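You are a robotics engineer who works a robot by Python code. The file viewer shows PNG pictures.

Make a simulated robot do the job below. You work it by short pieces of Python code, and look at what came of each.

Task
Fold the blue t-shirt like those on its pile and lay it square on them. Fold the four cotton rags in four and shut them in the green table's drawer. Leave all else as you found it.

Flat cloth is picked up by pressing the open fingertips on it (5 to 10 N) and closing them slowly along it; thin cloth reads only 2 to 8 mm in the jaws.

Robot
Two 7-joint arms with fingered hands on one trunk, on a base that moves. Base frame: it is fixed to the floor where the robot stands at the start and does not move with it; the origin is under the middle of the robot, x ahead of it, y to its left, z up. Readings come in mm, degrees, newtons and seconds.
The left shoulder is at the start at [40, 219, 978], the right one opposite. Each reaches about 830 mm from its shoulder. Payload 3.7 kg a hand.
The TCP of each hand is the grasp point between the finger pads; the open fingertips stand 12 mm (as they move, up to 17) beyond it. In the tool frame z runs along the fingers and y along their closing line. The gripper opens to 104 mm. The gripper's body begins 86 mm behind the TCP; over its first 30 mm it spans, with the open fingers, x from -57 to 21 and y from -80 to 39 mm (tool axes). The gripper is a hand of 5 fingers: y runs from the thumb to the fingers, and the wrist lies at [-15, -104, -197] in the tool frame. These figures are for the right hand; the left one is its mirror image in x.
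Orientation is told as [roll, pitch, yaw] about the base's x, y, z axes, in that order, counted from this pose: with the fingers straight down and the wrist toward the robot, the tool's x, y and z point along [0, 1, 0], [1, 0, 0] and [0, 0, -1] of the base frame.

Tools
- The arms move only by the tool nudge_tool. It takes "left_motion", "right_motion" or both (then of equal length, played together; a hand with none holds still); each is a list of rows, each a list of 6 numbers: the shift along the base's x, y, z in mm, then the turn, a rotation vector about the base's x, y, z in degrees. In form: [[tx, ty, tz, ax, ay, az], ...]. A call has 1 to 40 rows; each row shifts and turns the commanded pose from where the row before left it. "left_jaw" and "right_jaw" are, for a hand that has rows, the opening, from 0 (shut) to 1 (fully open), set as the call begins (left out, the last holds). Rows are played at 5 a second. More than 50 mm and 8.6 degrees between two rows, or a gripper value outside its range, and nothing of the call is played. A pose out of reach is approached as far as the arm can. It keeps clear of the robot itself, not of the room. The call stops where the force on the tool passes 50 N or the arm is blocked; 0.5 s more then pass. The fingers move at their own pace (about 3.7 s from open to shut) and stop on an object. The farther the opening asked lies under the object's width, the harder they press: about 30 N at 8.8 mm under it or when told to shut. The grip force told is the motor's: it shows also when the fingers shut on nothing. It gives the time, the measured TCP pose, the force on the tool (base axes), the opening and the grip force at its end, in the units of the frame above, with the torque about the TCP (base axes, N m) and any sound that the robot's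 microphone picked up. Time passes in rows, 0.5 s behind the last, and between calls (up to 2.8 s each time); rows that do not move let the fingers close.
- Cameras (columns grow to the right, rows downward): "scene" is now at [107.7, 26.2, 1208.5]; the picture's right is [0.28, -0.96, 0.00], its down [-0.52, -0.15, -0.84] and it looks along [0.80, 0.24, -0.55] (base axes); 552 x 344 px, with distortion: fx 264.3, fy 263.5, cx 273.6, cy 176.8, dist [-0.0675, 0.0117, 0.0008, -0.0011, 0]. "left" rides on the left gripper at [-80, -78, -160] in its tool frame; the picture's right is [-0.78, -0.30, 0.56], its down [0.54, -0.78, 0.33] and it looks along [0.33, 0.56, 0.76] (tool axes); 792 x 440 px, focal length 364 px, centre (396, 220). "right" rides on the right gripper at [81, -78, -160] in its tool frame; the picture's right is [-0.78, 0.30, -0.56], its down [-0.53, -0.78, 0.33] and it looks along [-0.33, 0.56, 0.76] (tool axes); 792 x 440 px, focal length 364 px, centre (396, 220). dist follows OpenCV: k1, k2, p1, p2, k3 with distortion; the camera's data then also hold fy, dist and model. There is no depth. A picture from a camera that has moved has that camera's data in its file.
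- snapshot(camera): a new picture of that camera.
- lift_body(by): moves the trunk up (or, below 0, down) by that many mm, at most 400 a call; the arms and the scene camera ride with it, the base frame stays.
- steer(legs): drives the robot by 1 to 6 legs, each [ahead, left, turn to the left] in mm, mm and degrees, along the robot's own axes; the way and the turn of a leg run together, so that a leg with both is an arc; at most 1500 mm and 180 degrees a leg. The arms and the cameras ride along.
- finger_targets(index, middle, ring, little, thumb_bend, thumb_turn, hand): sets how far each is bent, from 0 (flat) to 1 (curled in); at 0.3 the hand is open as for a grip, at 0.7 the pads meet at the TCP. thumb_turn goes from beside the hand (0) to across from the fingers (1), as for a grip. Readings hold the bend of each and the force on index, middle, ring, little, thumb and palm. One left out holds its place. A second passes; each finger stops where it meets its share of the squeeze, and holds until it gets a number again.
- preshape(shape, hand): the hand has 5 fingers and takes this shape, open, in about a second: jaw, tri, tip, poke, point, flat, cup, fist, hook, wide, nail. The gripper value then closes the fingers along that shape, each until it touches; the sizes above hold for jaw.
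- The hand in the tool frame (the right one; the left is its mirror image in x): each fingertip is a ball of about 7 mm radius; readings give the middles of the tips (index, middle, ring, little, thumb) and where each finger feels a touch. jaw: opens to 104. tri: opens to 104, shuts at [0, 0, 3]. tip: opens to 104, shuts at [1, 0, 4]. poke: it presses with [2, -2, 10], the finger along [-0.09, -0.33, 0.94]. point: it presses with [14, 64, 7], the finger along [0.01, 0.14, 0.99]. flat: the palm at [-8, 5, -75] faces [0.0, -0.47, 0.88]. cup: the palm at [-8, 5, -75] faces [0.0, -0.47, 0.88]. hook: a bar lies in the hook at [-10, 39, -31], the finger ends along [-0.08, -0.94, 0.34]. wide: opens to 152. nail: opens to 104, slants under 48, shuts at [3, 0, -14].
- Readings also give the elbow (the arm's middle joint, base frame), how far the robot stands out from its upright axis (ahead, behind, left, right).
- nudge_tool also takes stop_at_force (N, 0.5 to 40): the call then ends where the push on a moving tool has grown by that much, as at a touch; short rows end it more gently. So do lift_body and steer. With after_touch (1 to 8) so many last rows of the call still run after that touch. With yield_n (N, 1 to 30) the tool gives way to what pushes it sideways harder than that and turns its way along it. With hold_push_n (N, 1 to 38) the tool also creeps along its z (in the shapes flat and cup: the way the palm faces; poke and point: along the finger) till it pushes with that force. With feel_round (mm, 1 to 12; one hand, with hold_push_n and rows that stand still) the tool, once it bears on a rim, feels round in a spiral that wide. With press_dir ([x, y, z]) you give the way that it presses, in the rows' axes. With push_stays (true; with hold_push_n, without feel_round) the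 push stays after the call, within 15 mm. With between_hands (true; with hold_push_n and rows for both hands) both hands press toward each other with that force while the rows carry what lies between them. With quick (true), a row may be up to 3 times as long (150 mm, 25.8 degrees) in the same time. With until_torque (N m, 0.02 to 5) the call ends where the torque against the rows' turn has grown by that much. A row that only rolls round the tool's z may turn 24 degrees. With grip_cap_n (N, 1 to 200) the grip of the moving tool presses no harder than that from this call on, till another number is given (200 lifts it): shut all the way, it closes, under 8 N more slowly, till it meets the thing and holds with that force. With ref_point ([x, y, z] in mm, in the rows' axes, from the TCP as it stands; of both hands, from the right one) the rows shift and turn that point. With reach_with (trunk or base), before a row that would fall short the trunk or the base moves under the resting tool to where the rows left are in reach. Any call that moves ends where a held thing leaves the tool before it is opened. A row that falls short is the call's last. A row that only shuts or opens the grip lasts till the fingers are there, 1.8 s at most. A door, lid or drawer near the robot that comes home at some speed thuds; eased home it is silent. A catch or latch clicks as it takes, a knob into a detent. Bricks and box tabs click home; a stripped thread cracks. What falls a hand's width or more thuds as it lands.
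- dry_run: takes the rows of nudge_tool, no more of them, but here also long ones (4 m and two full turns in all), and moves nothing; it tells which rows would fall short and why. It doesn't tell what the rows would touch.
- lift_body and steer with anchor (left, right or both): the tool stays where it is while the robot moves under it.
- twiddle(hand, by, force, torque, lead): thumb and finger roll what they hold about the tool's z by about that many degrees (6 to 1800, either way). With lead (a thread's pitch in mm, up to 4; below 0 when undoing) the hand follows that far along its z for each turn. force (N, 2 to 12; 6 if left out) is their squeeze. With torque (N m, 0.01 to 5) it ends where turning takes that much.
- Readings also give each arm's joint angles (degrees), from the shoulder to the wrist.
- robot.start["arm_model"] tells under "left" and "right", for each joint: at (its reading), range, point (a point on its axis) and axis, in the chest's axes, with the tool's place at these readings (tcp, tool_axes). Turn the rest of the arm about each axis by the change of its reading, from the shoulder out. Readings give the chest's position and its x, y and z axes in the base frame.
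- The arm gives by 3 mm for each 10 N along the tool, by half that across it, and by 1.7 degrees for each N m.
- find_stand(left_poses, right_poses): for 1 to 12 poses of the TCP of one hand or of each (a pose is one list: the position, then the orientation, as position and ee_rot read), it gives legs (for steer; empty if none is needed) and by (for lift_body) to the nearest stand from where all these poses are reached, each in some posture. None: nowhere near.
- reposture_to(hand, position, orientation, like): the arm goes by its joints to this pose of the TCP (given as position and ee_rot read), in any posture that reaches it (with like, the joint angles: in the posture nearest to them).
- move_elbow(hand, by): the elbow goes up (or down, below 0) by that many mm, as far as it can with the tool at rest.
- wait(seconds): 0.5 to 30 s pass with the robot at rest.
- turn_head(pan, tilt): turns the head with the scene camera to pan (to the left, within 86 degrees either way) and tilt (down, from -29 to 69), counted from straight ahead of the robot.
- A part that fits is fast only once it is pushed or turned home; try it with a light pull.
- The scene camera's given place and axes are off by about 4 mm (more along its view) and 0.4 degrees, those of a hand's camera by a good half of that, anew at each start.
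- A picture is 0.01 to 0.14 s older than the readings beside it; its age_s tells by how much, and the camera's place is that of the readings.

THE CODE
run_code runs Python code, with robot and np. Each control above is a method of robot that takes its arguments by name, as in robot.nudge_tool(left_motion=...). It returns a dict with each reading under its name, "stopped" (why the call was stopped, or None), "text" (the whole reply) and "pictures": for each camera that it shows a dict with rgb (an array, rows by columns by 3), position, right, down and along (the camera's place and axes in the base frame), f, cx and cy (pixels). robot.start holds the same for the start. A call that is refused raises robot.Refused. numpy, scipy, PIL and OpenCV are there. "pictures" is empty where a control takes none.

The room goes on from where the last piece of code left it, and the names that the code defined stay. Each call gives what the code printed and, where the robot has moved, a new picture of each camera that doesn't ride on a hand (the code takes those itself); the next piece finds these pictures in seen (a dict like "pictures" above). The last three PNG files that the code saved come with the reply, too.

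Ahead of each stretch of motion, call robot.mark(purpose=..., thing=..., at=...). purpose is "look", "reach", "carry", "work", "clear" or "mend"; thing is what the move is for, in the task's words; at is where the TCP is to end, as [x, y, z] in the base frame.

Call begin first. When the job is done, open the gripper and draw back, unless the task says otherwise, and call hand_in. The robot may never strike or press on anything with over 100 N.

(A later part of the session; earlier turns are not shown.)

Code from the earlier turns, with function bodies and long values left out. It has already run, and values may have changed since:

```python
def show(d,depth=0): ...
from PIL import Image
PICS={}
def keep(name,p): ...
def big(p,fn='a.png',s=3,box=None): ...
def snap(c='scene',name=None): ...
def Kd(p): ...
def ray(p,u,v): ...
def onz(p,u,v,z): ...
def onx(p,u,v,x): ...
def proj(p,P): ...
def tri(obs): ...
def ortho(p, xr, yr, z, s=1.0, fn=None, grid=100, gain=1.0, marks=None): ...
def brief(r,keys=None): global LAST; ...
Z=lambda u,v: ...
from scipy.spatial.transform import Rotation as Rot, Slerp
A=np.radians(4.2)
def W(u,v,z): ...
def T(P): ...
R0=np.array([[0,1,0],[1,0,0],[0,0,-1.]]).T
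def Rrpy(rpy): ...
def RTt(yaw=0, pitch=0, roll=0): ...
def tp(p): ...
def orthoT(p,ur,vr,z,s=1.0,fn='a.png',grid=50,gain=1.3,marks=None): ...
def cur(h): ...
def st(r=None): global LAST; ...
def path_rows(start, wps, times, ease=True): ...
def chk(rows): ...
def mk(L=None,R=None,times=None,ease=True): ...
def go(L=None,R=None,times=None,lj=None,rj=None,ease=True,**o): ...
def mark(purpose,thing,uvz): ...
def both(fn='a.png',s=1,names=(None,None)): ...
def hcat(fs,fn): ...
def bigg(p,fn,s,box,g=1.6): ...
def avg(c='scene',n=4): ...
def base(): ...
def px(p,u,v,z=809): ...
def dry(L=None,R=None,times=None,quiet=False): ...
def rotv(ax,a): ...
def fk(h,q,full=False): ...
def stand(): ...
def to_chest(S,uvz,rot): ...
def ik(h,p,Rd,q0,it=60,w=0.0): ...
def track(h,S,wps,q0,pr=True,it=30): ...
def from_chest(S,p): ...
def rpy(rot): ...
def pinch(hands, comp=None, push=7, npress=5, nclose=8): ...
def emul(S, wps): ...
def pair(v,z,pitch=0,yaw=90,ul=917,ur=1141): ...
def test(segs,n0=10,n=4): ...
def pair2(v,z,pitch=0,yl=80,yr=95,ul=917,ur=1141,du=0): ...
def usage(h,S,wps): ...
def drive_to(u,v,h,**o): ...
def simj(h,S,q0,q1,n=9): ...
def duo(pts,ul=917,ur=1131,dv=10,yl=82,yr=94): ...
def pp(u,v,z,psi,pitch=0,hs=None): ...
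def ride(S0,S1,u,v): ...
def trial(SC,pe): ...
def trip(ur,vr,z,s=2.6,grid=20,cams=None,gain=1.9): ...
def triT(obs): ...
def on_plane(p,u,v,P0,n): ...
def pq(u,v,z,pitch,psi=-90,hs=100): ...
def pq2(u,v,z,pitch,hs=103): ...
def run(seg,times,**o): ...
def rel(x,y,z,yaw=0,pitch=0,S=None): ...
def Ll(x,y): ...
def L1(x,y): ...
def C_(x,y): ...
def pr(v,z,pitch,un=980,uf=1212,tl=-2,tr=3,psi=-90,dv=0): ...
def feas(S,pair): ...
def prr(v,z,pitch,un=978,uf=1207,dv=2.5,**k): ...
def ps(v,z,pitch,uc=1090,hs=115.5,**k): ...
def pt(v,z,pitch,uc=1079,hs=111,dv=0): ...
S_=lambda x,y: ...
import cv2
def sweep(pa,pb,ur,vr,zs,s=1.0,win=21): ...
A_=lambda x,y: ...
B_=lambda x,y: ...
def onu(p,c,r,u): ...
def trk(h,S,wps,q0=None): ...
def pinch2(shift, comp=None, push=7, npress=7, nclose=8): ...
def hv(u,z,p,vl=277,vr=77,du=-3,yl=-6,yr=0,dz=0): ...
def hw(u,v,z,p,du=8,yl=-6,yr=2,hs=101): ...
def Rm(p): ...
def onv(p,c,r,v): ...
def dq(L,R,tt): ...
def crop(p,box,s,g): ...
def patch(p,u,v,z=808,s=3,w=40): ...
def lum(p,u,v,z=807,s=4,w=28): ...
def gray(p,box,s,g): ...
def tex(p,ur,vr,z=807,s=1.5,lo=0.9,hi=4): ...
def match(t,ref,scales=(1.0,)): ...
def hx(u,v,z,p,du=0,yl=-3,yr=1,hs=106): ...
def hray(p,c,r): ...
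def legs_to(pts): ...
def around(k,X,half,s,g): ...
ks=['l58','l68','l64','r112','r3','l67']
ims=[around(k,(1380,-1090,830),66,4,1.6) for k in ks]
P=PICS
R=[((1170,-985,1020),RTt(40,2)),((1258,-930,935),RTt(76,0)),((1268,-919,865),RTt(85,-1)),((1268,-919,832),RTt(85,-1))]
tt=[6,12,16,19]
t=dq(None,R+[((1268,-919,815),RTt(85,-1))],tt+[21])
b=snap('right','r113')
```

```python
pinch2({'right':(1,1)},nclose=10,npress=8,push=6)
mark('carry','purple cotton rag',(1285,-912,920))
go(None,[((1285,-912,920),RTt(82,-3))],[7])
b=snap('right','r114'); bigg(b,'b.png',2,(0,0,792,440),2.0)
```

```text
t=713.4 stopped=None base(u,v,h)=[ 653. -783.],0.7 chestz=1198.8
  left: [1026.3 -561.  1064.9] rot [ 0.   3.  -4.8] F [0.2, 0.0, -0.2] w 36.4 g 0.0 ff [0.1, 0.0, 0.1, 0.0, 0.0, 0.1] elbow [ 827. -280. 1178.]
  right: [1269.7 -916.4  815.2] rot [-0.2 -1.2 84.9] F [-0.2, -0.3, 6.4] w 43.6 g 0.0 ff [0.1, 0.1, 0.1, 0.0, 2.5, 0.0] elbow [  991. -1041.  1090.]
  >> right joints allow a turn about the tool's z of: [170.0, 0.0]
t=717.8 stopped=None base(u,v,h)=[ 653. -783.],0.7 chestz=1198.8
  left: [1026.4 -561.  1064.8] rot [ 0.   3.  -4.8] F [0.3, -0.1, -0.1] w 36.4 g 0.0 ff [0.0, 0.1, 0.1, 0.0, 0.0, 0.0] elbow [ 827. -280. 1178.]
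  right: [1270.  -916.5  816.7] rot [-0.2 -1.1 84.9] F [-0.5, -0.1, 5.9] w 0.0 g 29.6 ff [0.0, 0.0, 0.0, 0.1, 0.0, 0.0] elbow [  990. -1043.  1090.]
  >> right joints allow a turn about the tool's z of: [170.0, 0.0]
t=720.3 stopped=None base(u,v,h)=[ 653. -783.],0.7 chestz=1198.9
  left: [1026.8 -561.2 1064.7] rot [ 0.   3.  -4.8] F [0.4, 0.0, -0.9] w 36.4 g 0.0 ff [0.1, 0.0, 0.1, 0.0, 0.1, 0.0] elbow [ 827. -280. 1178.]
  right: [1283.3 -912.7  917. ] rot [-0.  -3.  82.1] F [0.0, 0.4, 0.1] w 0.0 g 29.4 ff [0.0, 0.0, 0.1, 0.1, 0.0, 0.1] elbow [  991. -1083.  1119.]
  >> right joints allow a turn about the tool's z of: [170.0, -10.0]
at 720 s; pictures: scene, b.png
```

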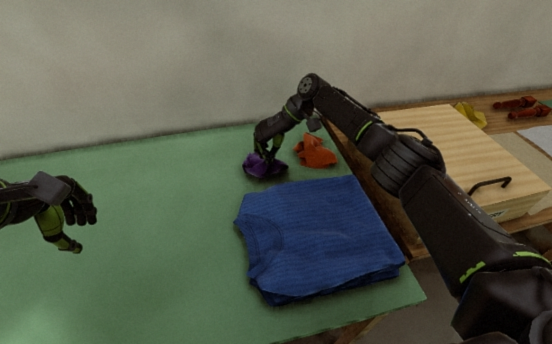

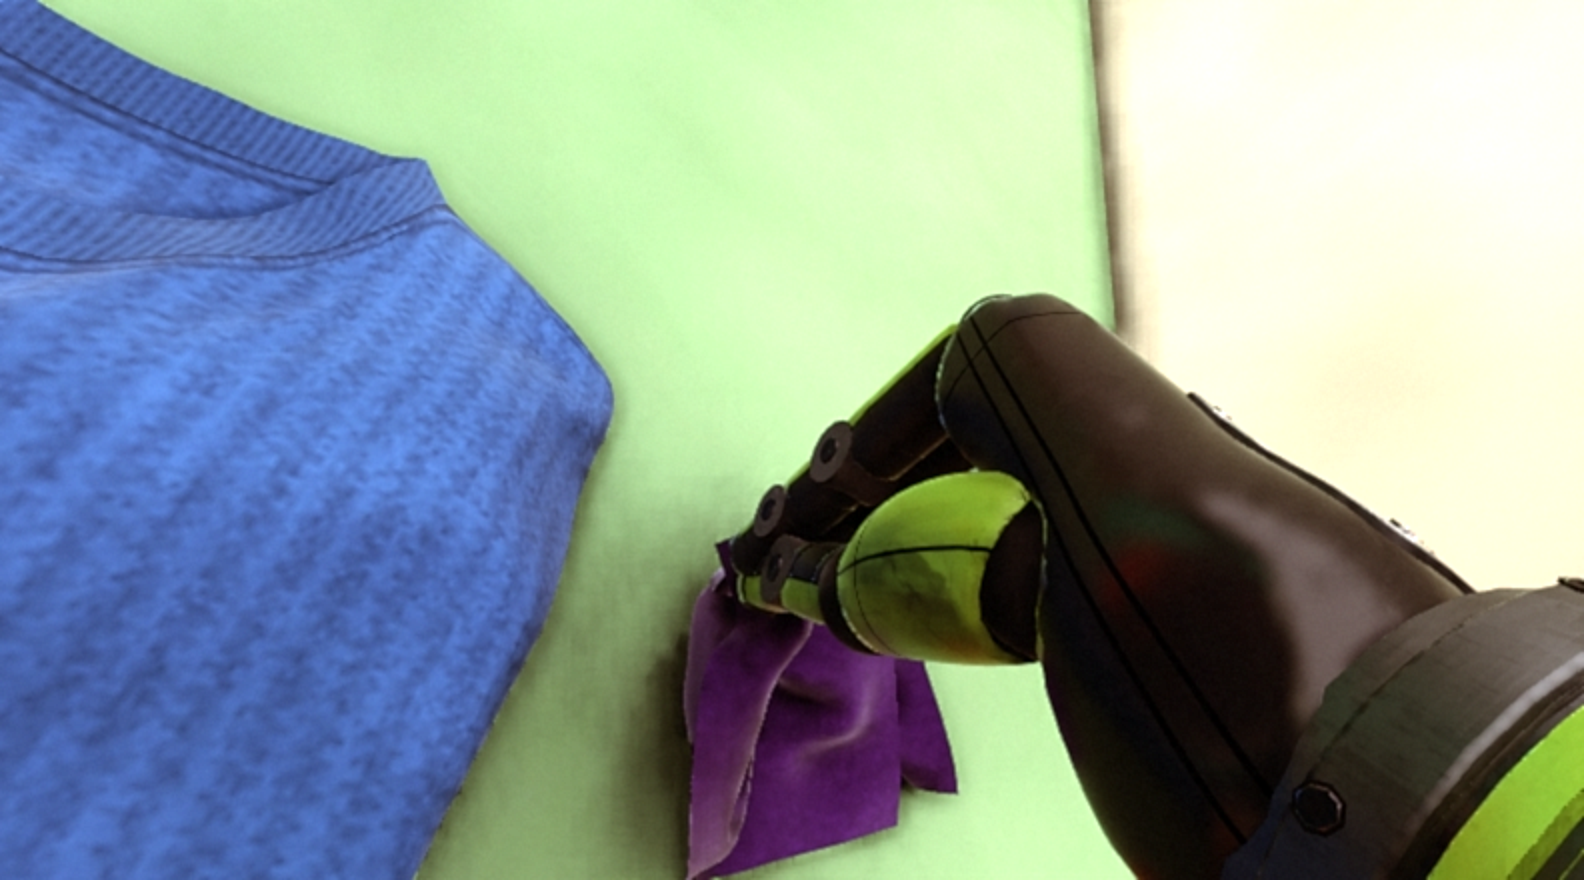

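```python
R=[((1290,-880,1060),RTt(72,-10)),((1260,-760,1180),RTt(58,-20)),((1140,-660,1200),RTt(45,-25))]
L=[((1020,-520,1045),RTt(-18,-8)),((1020,-480,1015),RTt(-38,-24)),((1040,-490,990),RTt(-55,-35))]
tt=[6,12,18]
t=dq(L,R,tt); print(t); assert 'every row is in reach' in t
mark('carry','purple cotton rag',(1140,-660,1200))
go(L,R,tt)
r=robot.wait(seconds=0.5); st(r)
a,b=both('c.png',1,('l115','r115')); p=avg('scene',3); PICS['s67']=p
bigg(a,'b.png',2,(0,0,792,440),2.0); bigg(p,'a.png',5,(20,40,320,300),1.7)
```

```text
every row is in reach
t=725.3 stopped=None base(u,v,h)=[ 653. -783.],0.7 chestz=1198.8
  left: [1040.1 -490.2  990.4] rot [ -0.2 -34.9 -54.9] F [0.5, 0.1, -0.4] w 36.4 g 0.0 ff [0.0, 0.0, 0.0, 0.0, 0.0, 0.0] elbow [ 668. -250. 1185.]
  right: [1139.5 -659.7 1200.1] rot [  0.1 -24.7  45.2] F [-1.0, 0.8, -0.5] w 0.0 g 29.9 ff [0.0, 0.0, 0.0, 0.1, 0.0, 0.0] elbow [ 1003. -1073.  1232.]
  >> left joints allow a turn about the tool's z of: [150.0, -30.0]
  >> right joints allow a turn about the tool's z of: [140.0, -140.0]
t=725.9 stopped=None base(u,v,h)=[ 653. -783.],0.7 chestz=1198.8
  left: [1039.9 -490.9  989.9] rot [ -0.2 -34.9 -54.9] F [0.0, 0.1, -0.4] w 36.4 g 0.1 ff [0.1, 0.1, 0.1, 0.0, 0.1, 0.0] elbow [ 668. -250. 1185.]
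  right: [1139.4 -659.9 1199.9] rot [  0.1 -24.7  45.2] F [-1.0, 0.9, -0.6] w 0.0 g 30.2 ff [0.0, 0.0, 0.0, 0.0, 0.1, 0.1] elbow [ 1003. -1073.  1232.]
at 727 s; pictures: scene, c.png, b.png, a.png
```

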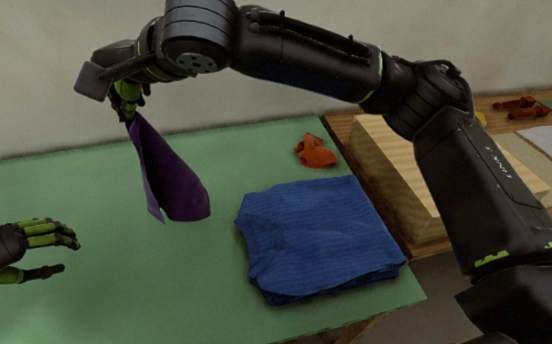

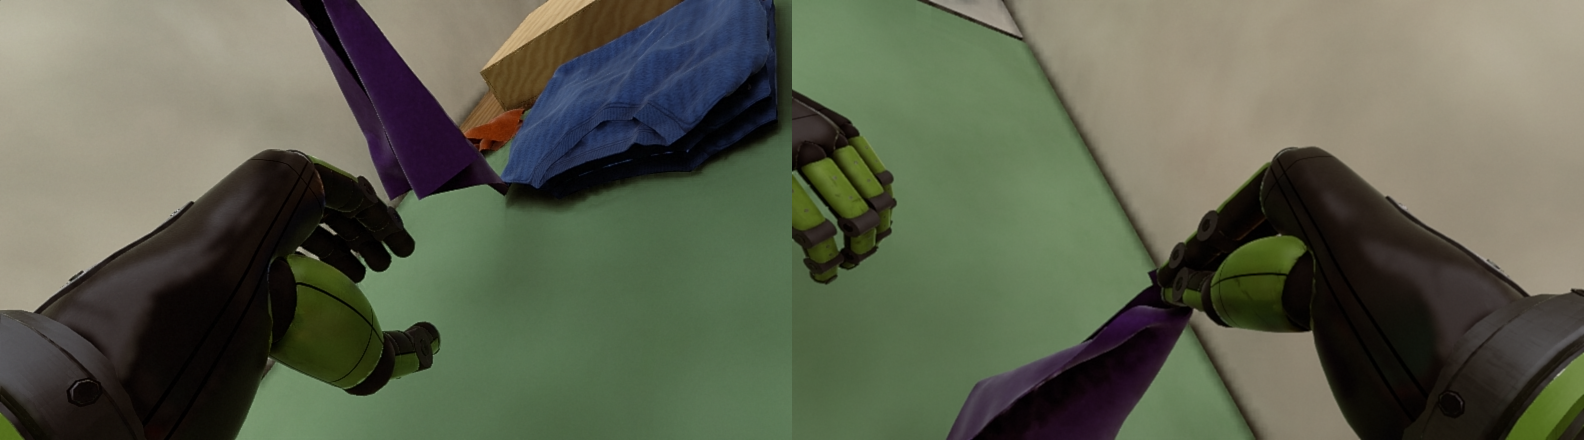

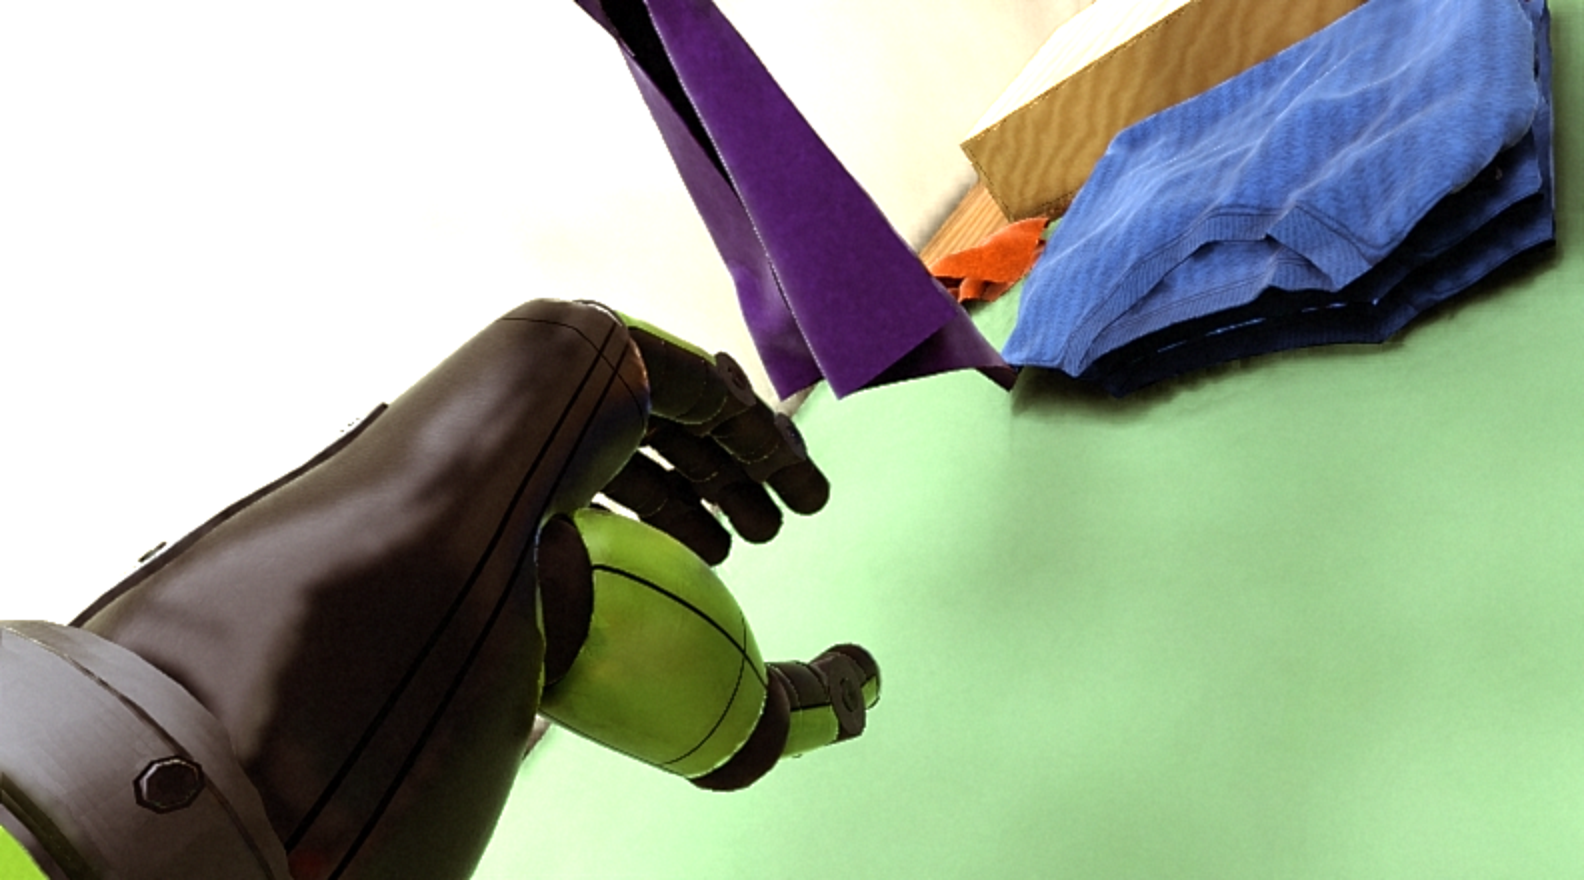

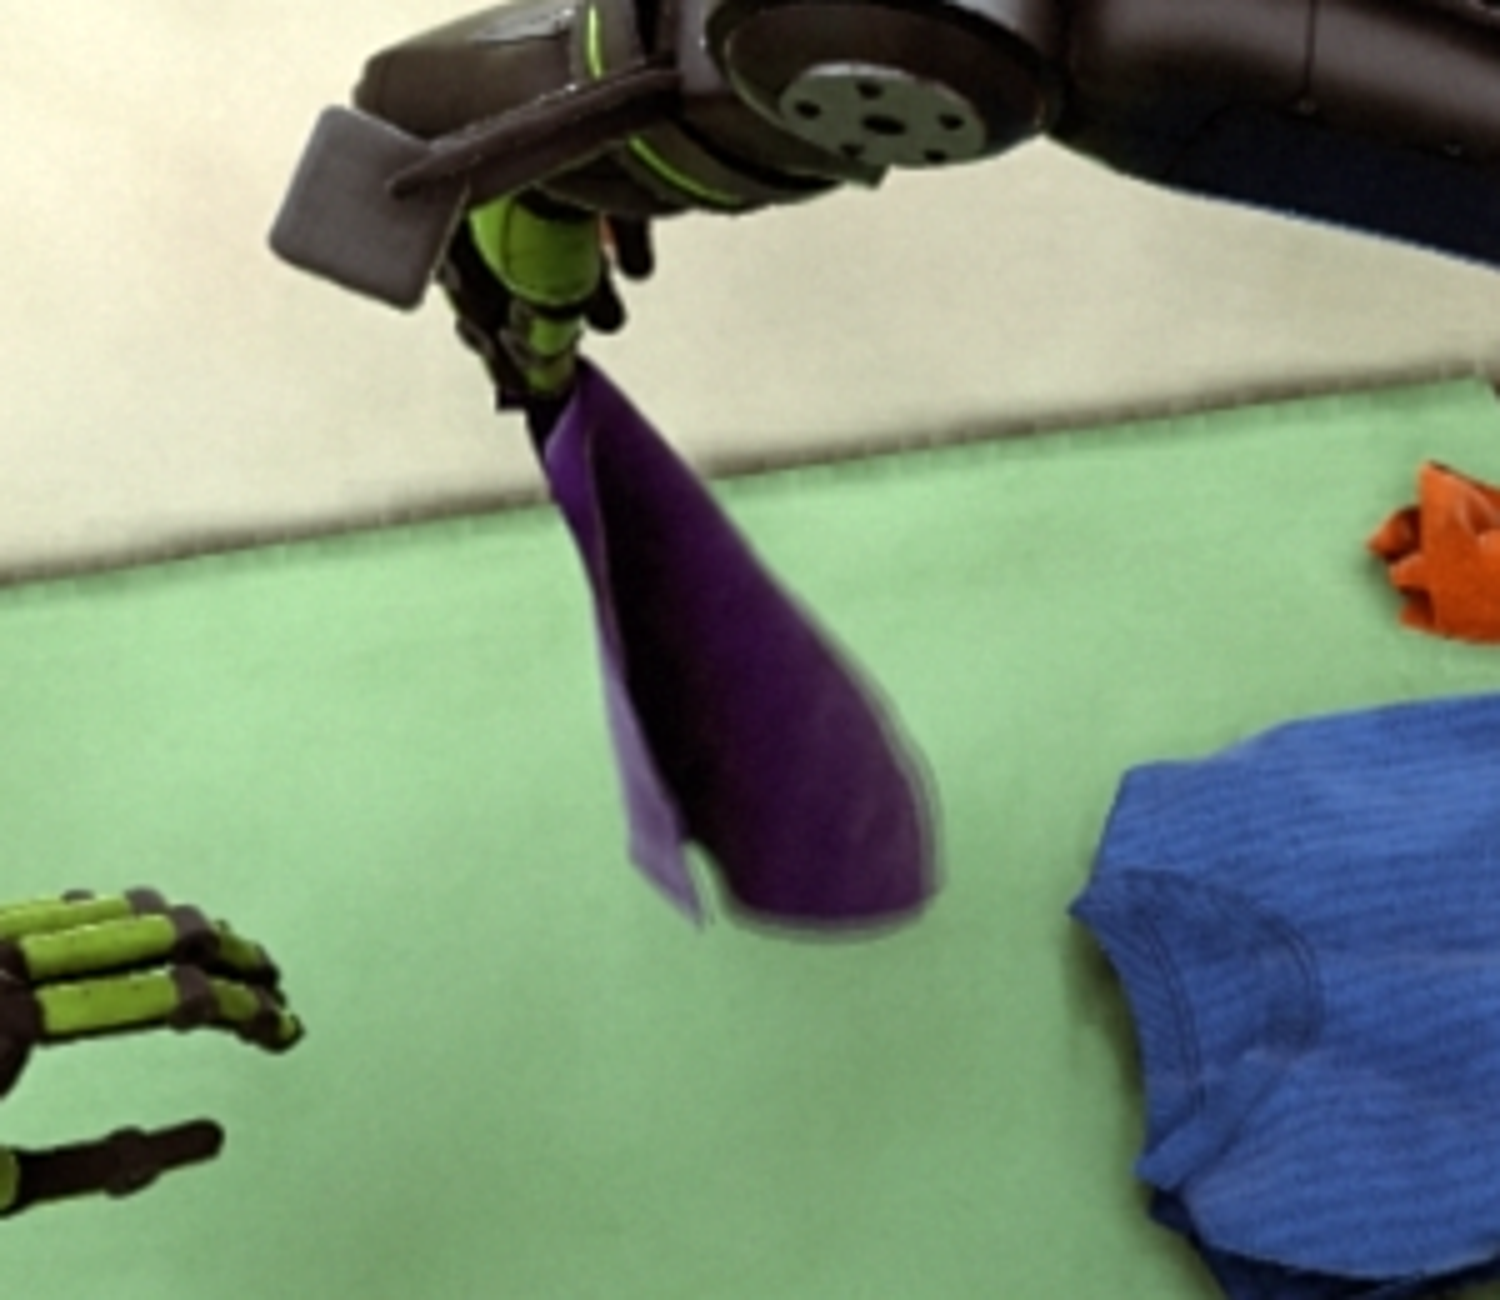

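```python
r=robot.wait(seconds=2); st(r)
a=avg('left',2); b=avg('right',2); p=avg('scene',2); PICS['l116']=a; PICS['r116']=b; PICS['s68']=p
bigg(a,'a.png',5,(270,0,530,230),3.0); bigg(p,'b.png',9,(110,100,230,240),2.8); bigg(b,'c.png',4,(120,240,440,440),2.8)
for q in (a,b,p): print(T(q['position']).round(),q.get('age_s'))
```

```text
t=731.6 stopped=None base(u,v,h)=[ 653. -783.],0.7 chestz=1198.8
  left: [1040.  -490.8  989.9] rot [ -0.2 -34.9 -54.9] F [-0.1, 0.2, -0.4] w 36.4 g 0.1 ff [0.0, 0.0, 0.1, 0.0, 0.0, 0.1] elbow [ 668. -250. 1185.]
  right: [1139.4 -659.9 1199.9] rot [  0.1 -24.7  45.2] F [-0.7, 1.0, -0.6] w 0.0 g 29.9 ff [0.0, 0.0, 0.0, 0.0, 0.0, 0.0] elbow [ 1003. -1073.  1232.]
[ 885. -409. 1076.] 0.04
[ 985. -702. 1312.] 0.031
[ 753. -802. 1410.] 0.037
at 732 s; pictures: scene, a.png, b.png, c.png
```

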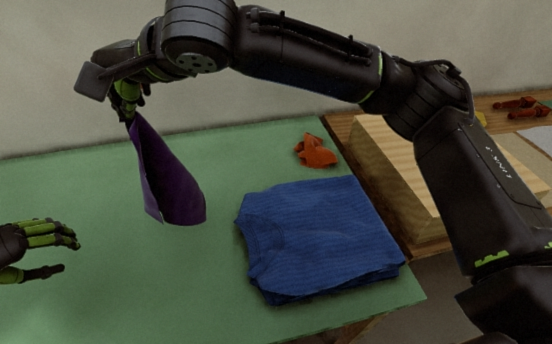

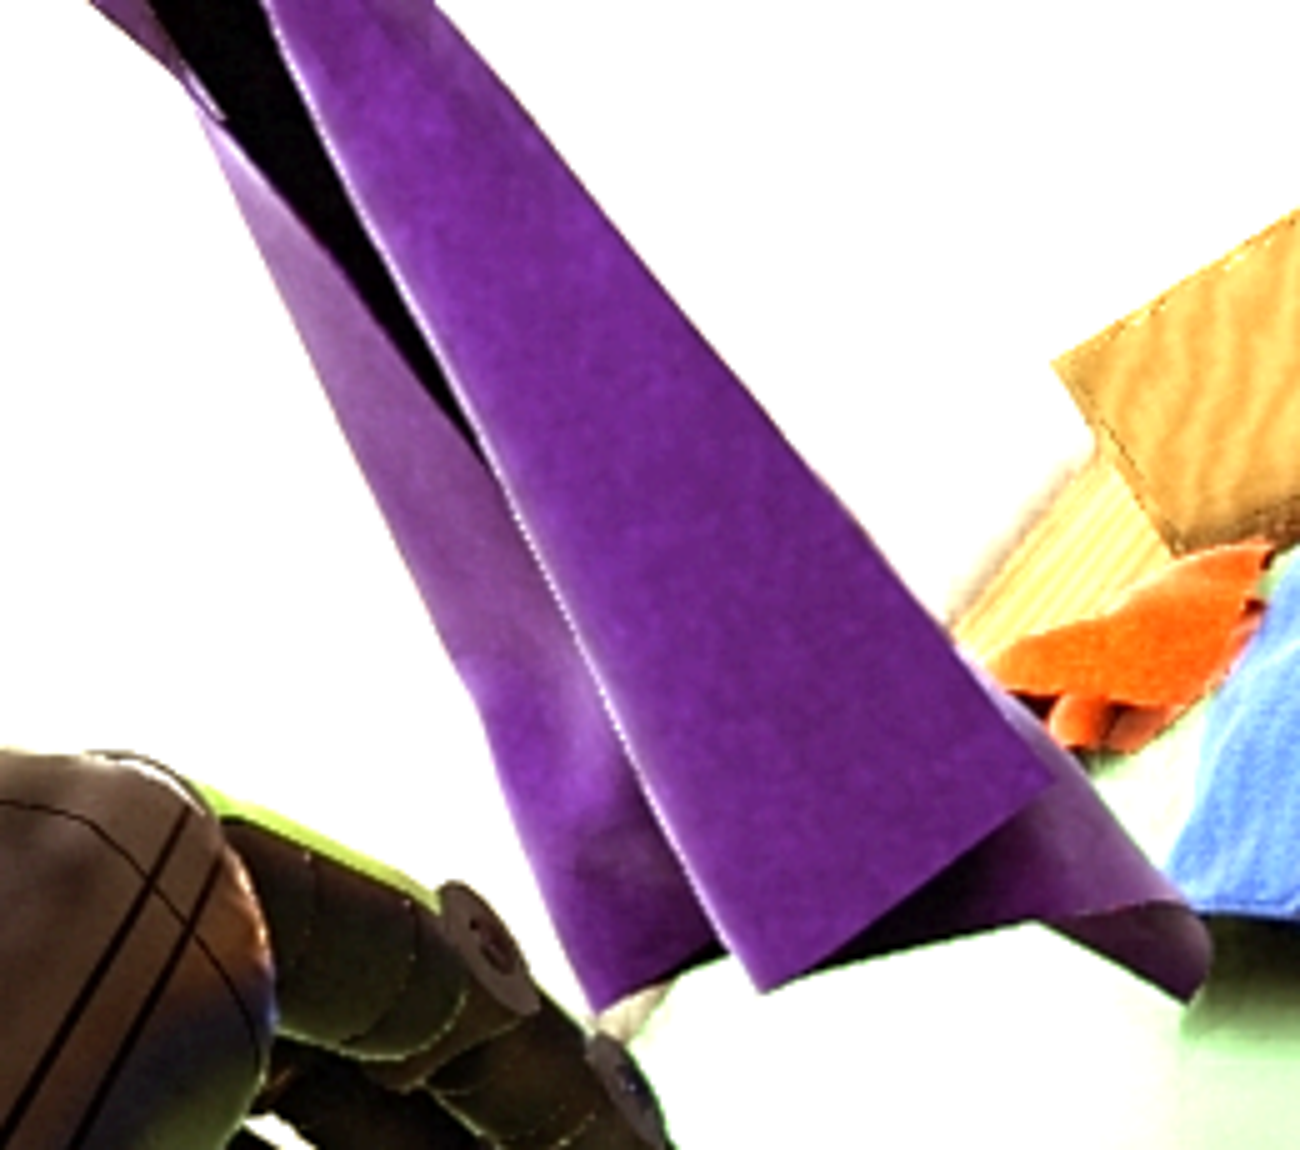

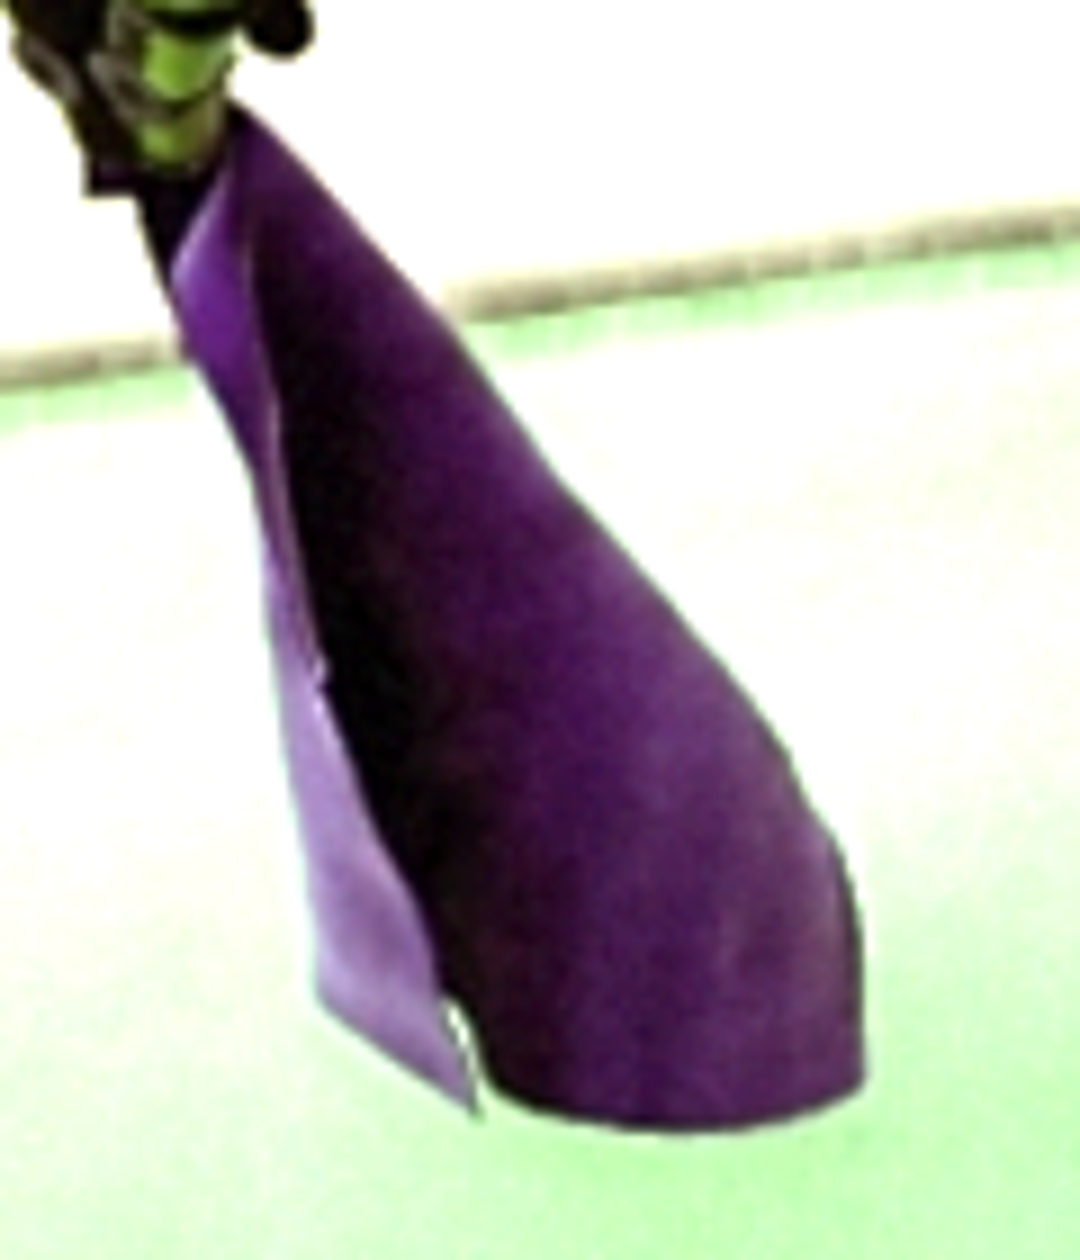

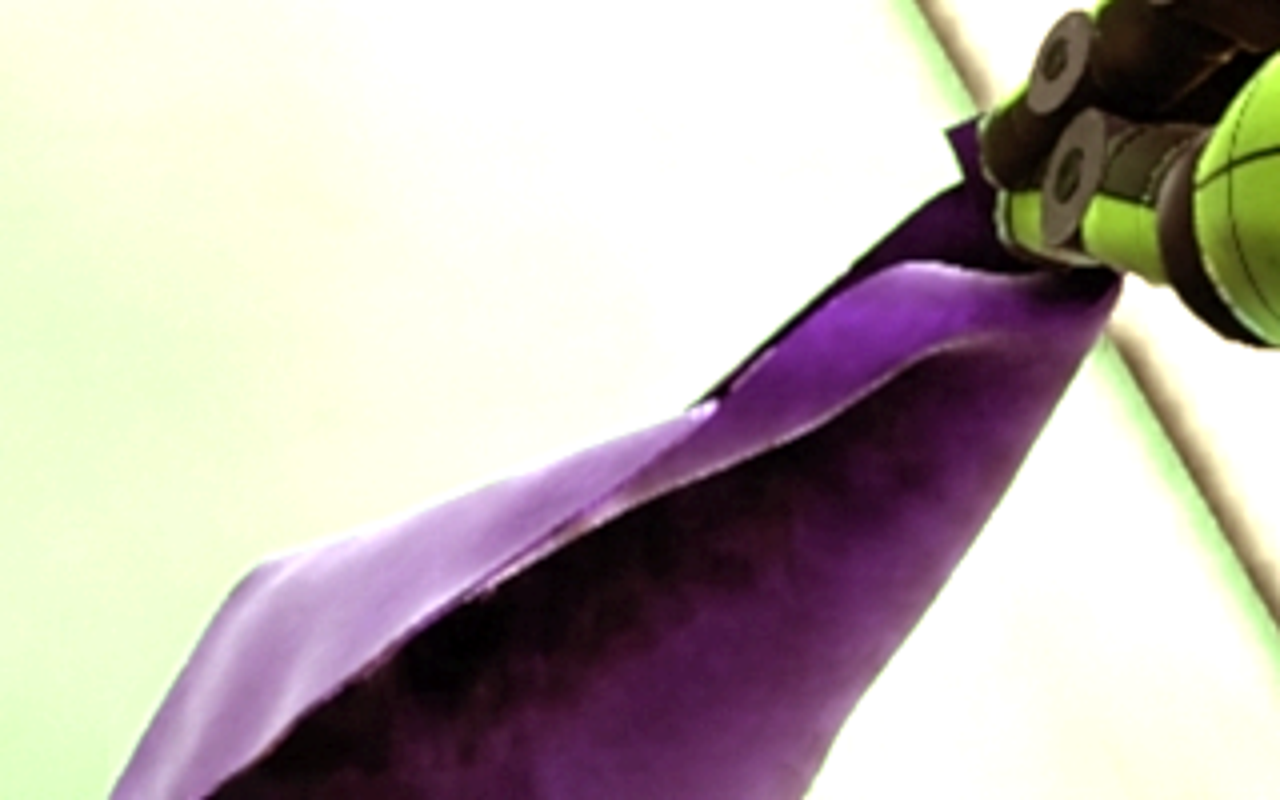

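```python
a=PICS['l116']; p=PICS['s68']
PL={'P1':(390,203),'P2':(422.4,198.6),'P3':(480.6,156.4),'P4':(508,201)}; QS={'Q1':(145.3,210.6),'Q2':(163.1,224.2),'Q3':(206,220)}
g=T(cur('right')[0])
for k,x in PL.items():
    for j,y in QS.items():
        X,e=triT([(a,*x),(p,*y)]); print(k,j,X,np.round(e,1).tolist(),'dist',np.linalg.norm(X-g).round())
bigg(a,'a.png',7,(250,0,450,130),4.0)
```

```text
P1 Q1 [1143. -608.  975.] [[16.0, 1.2], [-4.7, -5.5]] dist 231.0
P1 Q2 [1135. -625.  960.] [[39.8, -0.5], [-12.4, -13.1]] dist 242.0
P1 Q3 [1178. -689.  927.] [[57.3, -7.3], [-21.0, -19.7]] dist 277.0
P2 Q1 [1130. -618.  971.] [[0.2, 0.0], [-0.1, -0.1]] dist 233.0
P2 Q2 [1126. -636.  952.] [[23.5, 0.9], [-6.4, -8.4]] dist 249.0
P2 Q3 [1173. -705.  912.] [[40.3, -2.3], [-13.0, -15.4]] dist 293.0
P3 Q1 [1085. -638.  992.] [[-25.9, -4.4], [4.9, 10.2]] dist 216.0
P3 Q2 [1083. -658.  972.] [[-2.7, -0.3], [0.5, 1.0]] dist 235.0
P3 Q3 [1123. -729.  934.] [[13.7, 0.4], [-3.3, -5.9]] dist 275.0
P4 Q1 [1093. -629.  959.] [[-42.7, -10.3], [5.9, 17.2]] dist 247.0
P4 Q2 [1095. -651.  932.] [[-19.1, -3.2], [3.0, 7.6]] dist 272.0
P4 Q3 [1145. -728.  875.] [[-2.6, -0.3], [0.5, 1.1]] dist 332.0
at 732 s; pictures: a.png
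```

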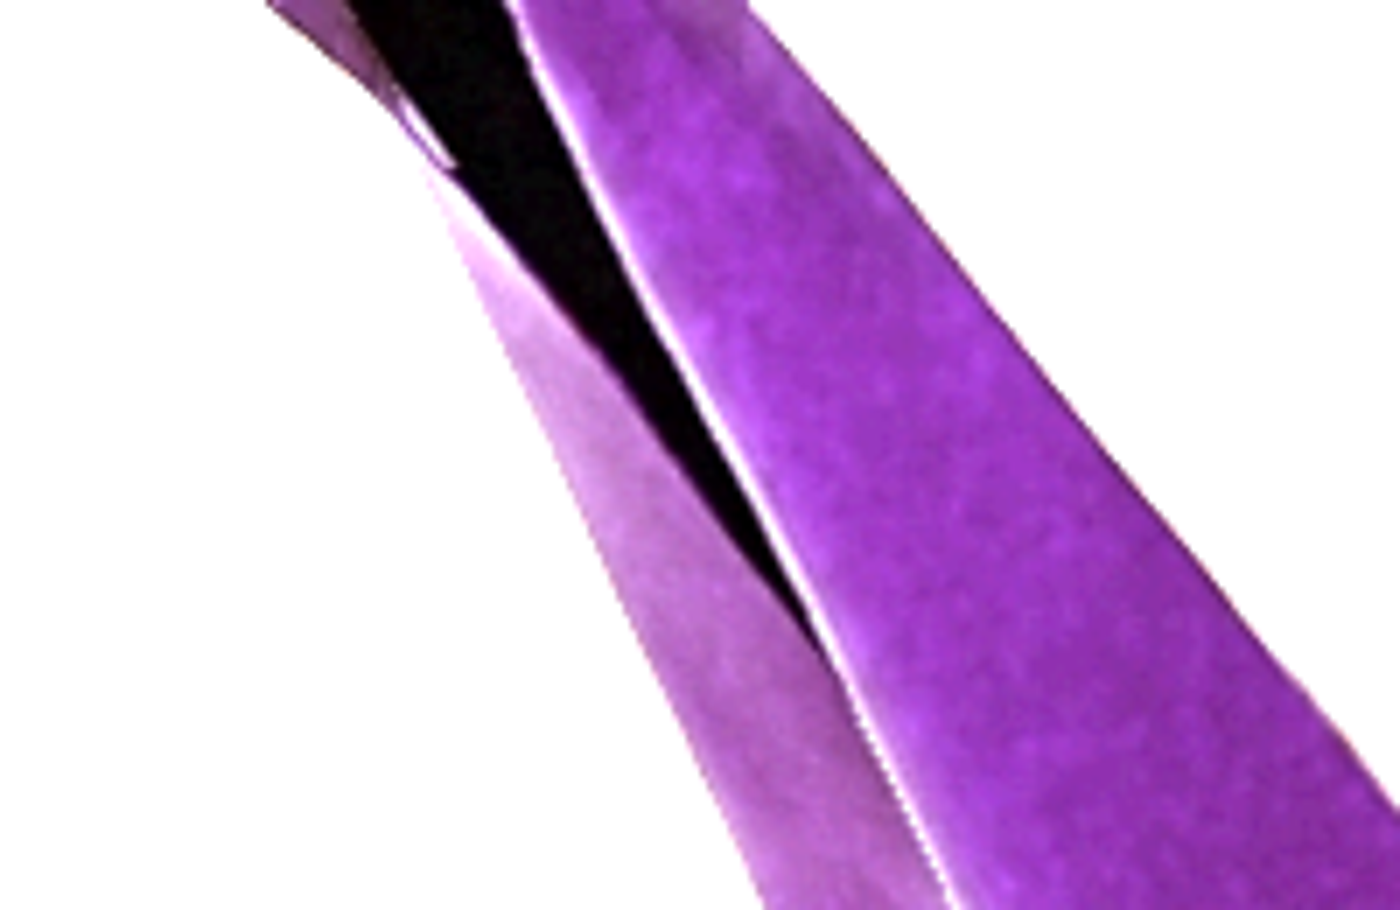

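```python
def side(h,phi,eps,tw=0):
    # fingers point to azimuth phi, eps below level; closing line level, index finger uppermost
    a,e=np.radians(phi),np.radians(eps)
    z=np.array([np.cos(a)*np.cos(e),np.sin(a)*np.cos(e),-np.sin(e)]); y=np.array([-np.sin(a),np.cos(a),0.])*(1 if h=='left' else -1)
    M=np.array([np.cross(y,z),y,z]).T@Rot.from_euler('z',tw,degrees=True).as_matrix()
    return Rot.from_euler('z',A)*Rot.from_matrix(M@R0.T), z
RL,zl=side('left',-40,25)
Gp=np.array([1246,-657,1005.])
R=[((1200,-690,1212),RTt(5,-25)),((1240,-700,1215),RTt(-35,-25))]
L=[(tuple(Gp-100*zl),RL)]
L=[((1105,-535,1020),Rot.from_rotvec((RL*RTt(-55,-35).inv()).as_rotvec()/2)*RTt(-55,-35))]+L
print(dq(L+[(tuple(Gp),RL)],R+[R[-1]],[8,16,20]))
trk('left',stand(),L+[(tuple(Gp),RL)]); trk('right',stand(),R)
# the later spread
print(dq(L+[(tuple(Gp),RL),((1240,-560,1080),RTt(-25,-15,-25)),((1200,-475,1130),RTt(-5,-10))],R+[R[-1],((1230,-700,1190),RTt(0,-18)),((1200,-695,1130),RTt(30,-10))],[8,16,20,28,36]))
```

```text
left hand would fall short: row 4, 5, 6, 7, 8, 9, 10, 11 (row 4: joint 3, 5 at its end (1 is at the shoulder); short by 12.0 mm and 7.0 degrees; anoth
l [1105 -535 1020] [  81.   89. -108.  126.  121.   17.   -7.] err 0 0 elbow [ 711. -248. 1189.] wrist [ 930. -407. 1076.]
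l [1177. -599. 1047.] [ 69.  62. -85. 134. 161.  71. -19.] err 74 22 elbow [ 844. -293. 1140.] wrist [ 954. -564. 1118.]
l [1246. -657. 1005.] [ 30.  27. -37. 113. 161.  66. -59.] err 41 13 elbow [ 845. -428.  958.] wrist [1033. -620. 1077.]
r [1200 -690 1212] [112.   6. -87.  91.  50. -85.  82.] err 0 0 elbow [  990. -1010.  1317.] wrist [1024. -720. 1347.]
r [1240 -700 1215] [ 116.  -20.  -99.   48.   58. -103.   93.] err 0 0 elbow [ 958. -873. 1323.] wrist [1086. -610. 1350.]
left hand would fall short: row 4, 5, 6, 7, 8, 9, 10, 11, 12, 13, 14, 15, 16, 17, 18, 19, 20, 21, 22, 23, 24, 25 (row 4: joint 3, 5 at its end (1 is a
at 732 s; pictures: scene
```

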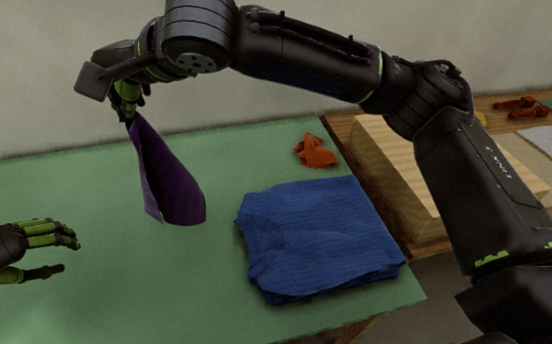

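```python
print(LAST['left_joint angles'])
def mid(Ra,Rb,f=0.5): return Rot.from_rotvec((Rb*Ra.inv()).as_rotvec()*f)*Ra
g=np.array([1240,-700,1215.])
for yawR in (-35,-15,5):
    rot=Rot.from_euler('z',yawR-45,degrees=True); phi=40+yawR-45
    Gp=g+rot.apply([-56+18*0.76,2+18*0.65,-210])
    for eps in (35,50,60):
        RL,zl=side('left',phi,eps)
        L=[((1100,-520,1060),mid(RTt(-55,-10),RL)),(tuple(Gp-90*zl),RL),(tuple(Gp),RL)]
        R=[((1200,-690,1212),RTt((45+yawR)/2,-25)),(tuple(g),RTt(yawR,-25)),(tuple(g),RTt(yawR,-25))]
        print(yawR,phi,eps,Gp.round(),dq(L,R,[9,18,22])[:130])
        q=np.array(LAST['left_joint angles'],float)
        for w in L:
            p_,Rd=to_chest(stand(),*w); q,e,ea,pts=ik('left',p_,Rd,q,30)
        print('     ',q.round(),round(e),round(ea))
```

```text
[102.0, 96.9, -121.8, 114.6, 163.2, -34.3, -94.4]
-35 -40 35 [1246. -656. 1005.] every row is in reach
      [ 35.  25. -37. 112.  -0. -76. 111.] 0 0
-35 -40 50 [1246. -656. 1005.] every row is in reach
      [ 59.  33. -61. 107.  19. -88. 120.] 0 0
-35 -40 60 [1246. -656. 1005.] every row is in reach
      [ 76.  33. -77. 102.  33. -90. 123.] 0 0
-15 -20 35 [1231. -656. 1005.] every row is in reach
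      [-63. 144.  63. 140. 161. 112.   9.] 343 63
-15 -20 50 [1231. -656. 1005.] every row is in reach
      [-63. 144.  80. 141. 161. 112. -22.] 434 81
-15 -20 60 [1231. -656. 1005.] every row is in reach
      [  83.   25.  -87.   98.   39. -104.  146.] 0 0
5 0 35 [1216. -662. 1005.] left hand would fall short: row 11, 12, 13, 14, 15, 16, 17, 18 (row 11: joint 2, 4, 5 at its end (1 is at the shoulder); short by 
      [ 26. -14. -27. 101. 122.  95. -66.] 0 0
5 0 50 [1216. -662. 1005.] left hand would fall short: row 17, 18 (row 17: joint 6, 7 at its end (1 is at the shoulder); short by 14.0 mm and 8.0 degrees; an
      [ 33. -19. -21.  95. 124. 104. -79.] 0 0
5 0 60 [1216. -662. 1005.] every row is in reach
      [-63. 144.  90. 138. 161. 112. -61.] 464 95
at 732 s; pictures: scene
```

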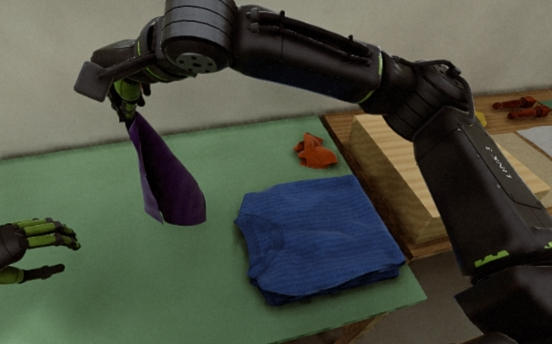

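```python
RL,zl=side('left',-40,38); Gp=np.array([1246,-656,1005.])
L=[((1100,-520,1060),mid(RTt(-55,-10),RL)),(tuple(Gp-95*zl),RL)]
R=[((1200,-690,1212),RTt(5,-25)),((1240,-700,1215),RTt(-35,-25))]
t=dq(L+[(tuple(Gp),RL),((1235,-560,1075),mid(RL,RTt(-5,-10))),((1200,-475,1130),RTt(-5,-10))],R+[R[-1],((1230,-700,1190),RTt(0,-18)),((1200,-695,1130),RTt(30,-10))],[9,18,22,30,38]); print(t); assert 'every row is in reach' in t
mark('reach','purple cotton rag',tuple(Gp))
go(L,R,[9,18],lj=0.4)
r=robot.wait(seconds=2); st(r); print(LAST['left_joint angles'])
a=avg('left',2); b=avg('right',2); p=avg('scene',2); PICS['l117']=a; PICS['r117']=b; PICS['s69']=p
bigg(a,'a.png',2,(0,0,792,440),2.6); bigg(p,'b.png',6,(90,70,290,260),2.4); bigg(b,'c.png',2,(0,0,792,440),2.4)
```

```text
every row is in reach
t=736.4 stopped=None base(u,v,h)=[ 653. -783.],0.7 chestz=1197.2
  left: [1189.4 -608.6 1063.4] rot [-51.7   0.1  50. ] F [0.1, 0.0, -0.4] w 41.2 g 0.1 ff [0.0, 0.1, 0.0, 0.0, 0.1, 0.0] elbow [ 880. -314. 1165.]
  right: [1242.1 -701.  1214.4] rot [ -0.2 -25.3 -35.1] F [0.0, 0.4, -0.4] w 0.0 g 29.6 ff [0.0, 0.0, 0.1, 0.0, 0.0, 0.1] elbow [ 964. -877. 1306.]
  >> left joints allow a turn about the tool's z of: [90.0, -70.0]
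  >> right joints allow a turn about the tool's z of: [0.0, -130.0]
t=738.5 stopped=None base(u,v,h)=[ 653. -783.],0.7 chestz=1197.2
  left: [1189.4 -608.2 1063.1] rot [-51.7   0.1  50. ] F [0.1, 0.1, -0.7] w 41.2 g 0.0 ff [0.0, 0.1, 0.0, 0.1, 0.1, 0.0] elbow [ 880. -314. 1165.]
  right: [1242.  -700.6 1214.4] rot [ -0.2 -25.3 -35. ] F [0.1, 0.6, -0.4] w 0.0 g 30.2 ff [0.1, 0.1, 0.0, 0.0, 0.0, 0.1] elbow [ 964. -877. 1306.]
[79.7, 55.3, -82.9, 127.6, 25.4, -78.3, 144.9]
at 739 s; pictures: scene, a.png, b.png, c.png
```

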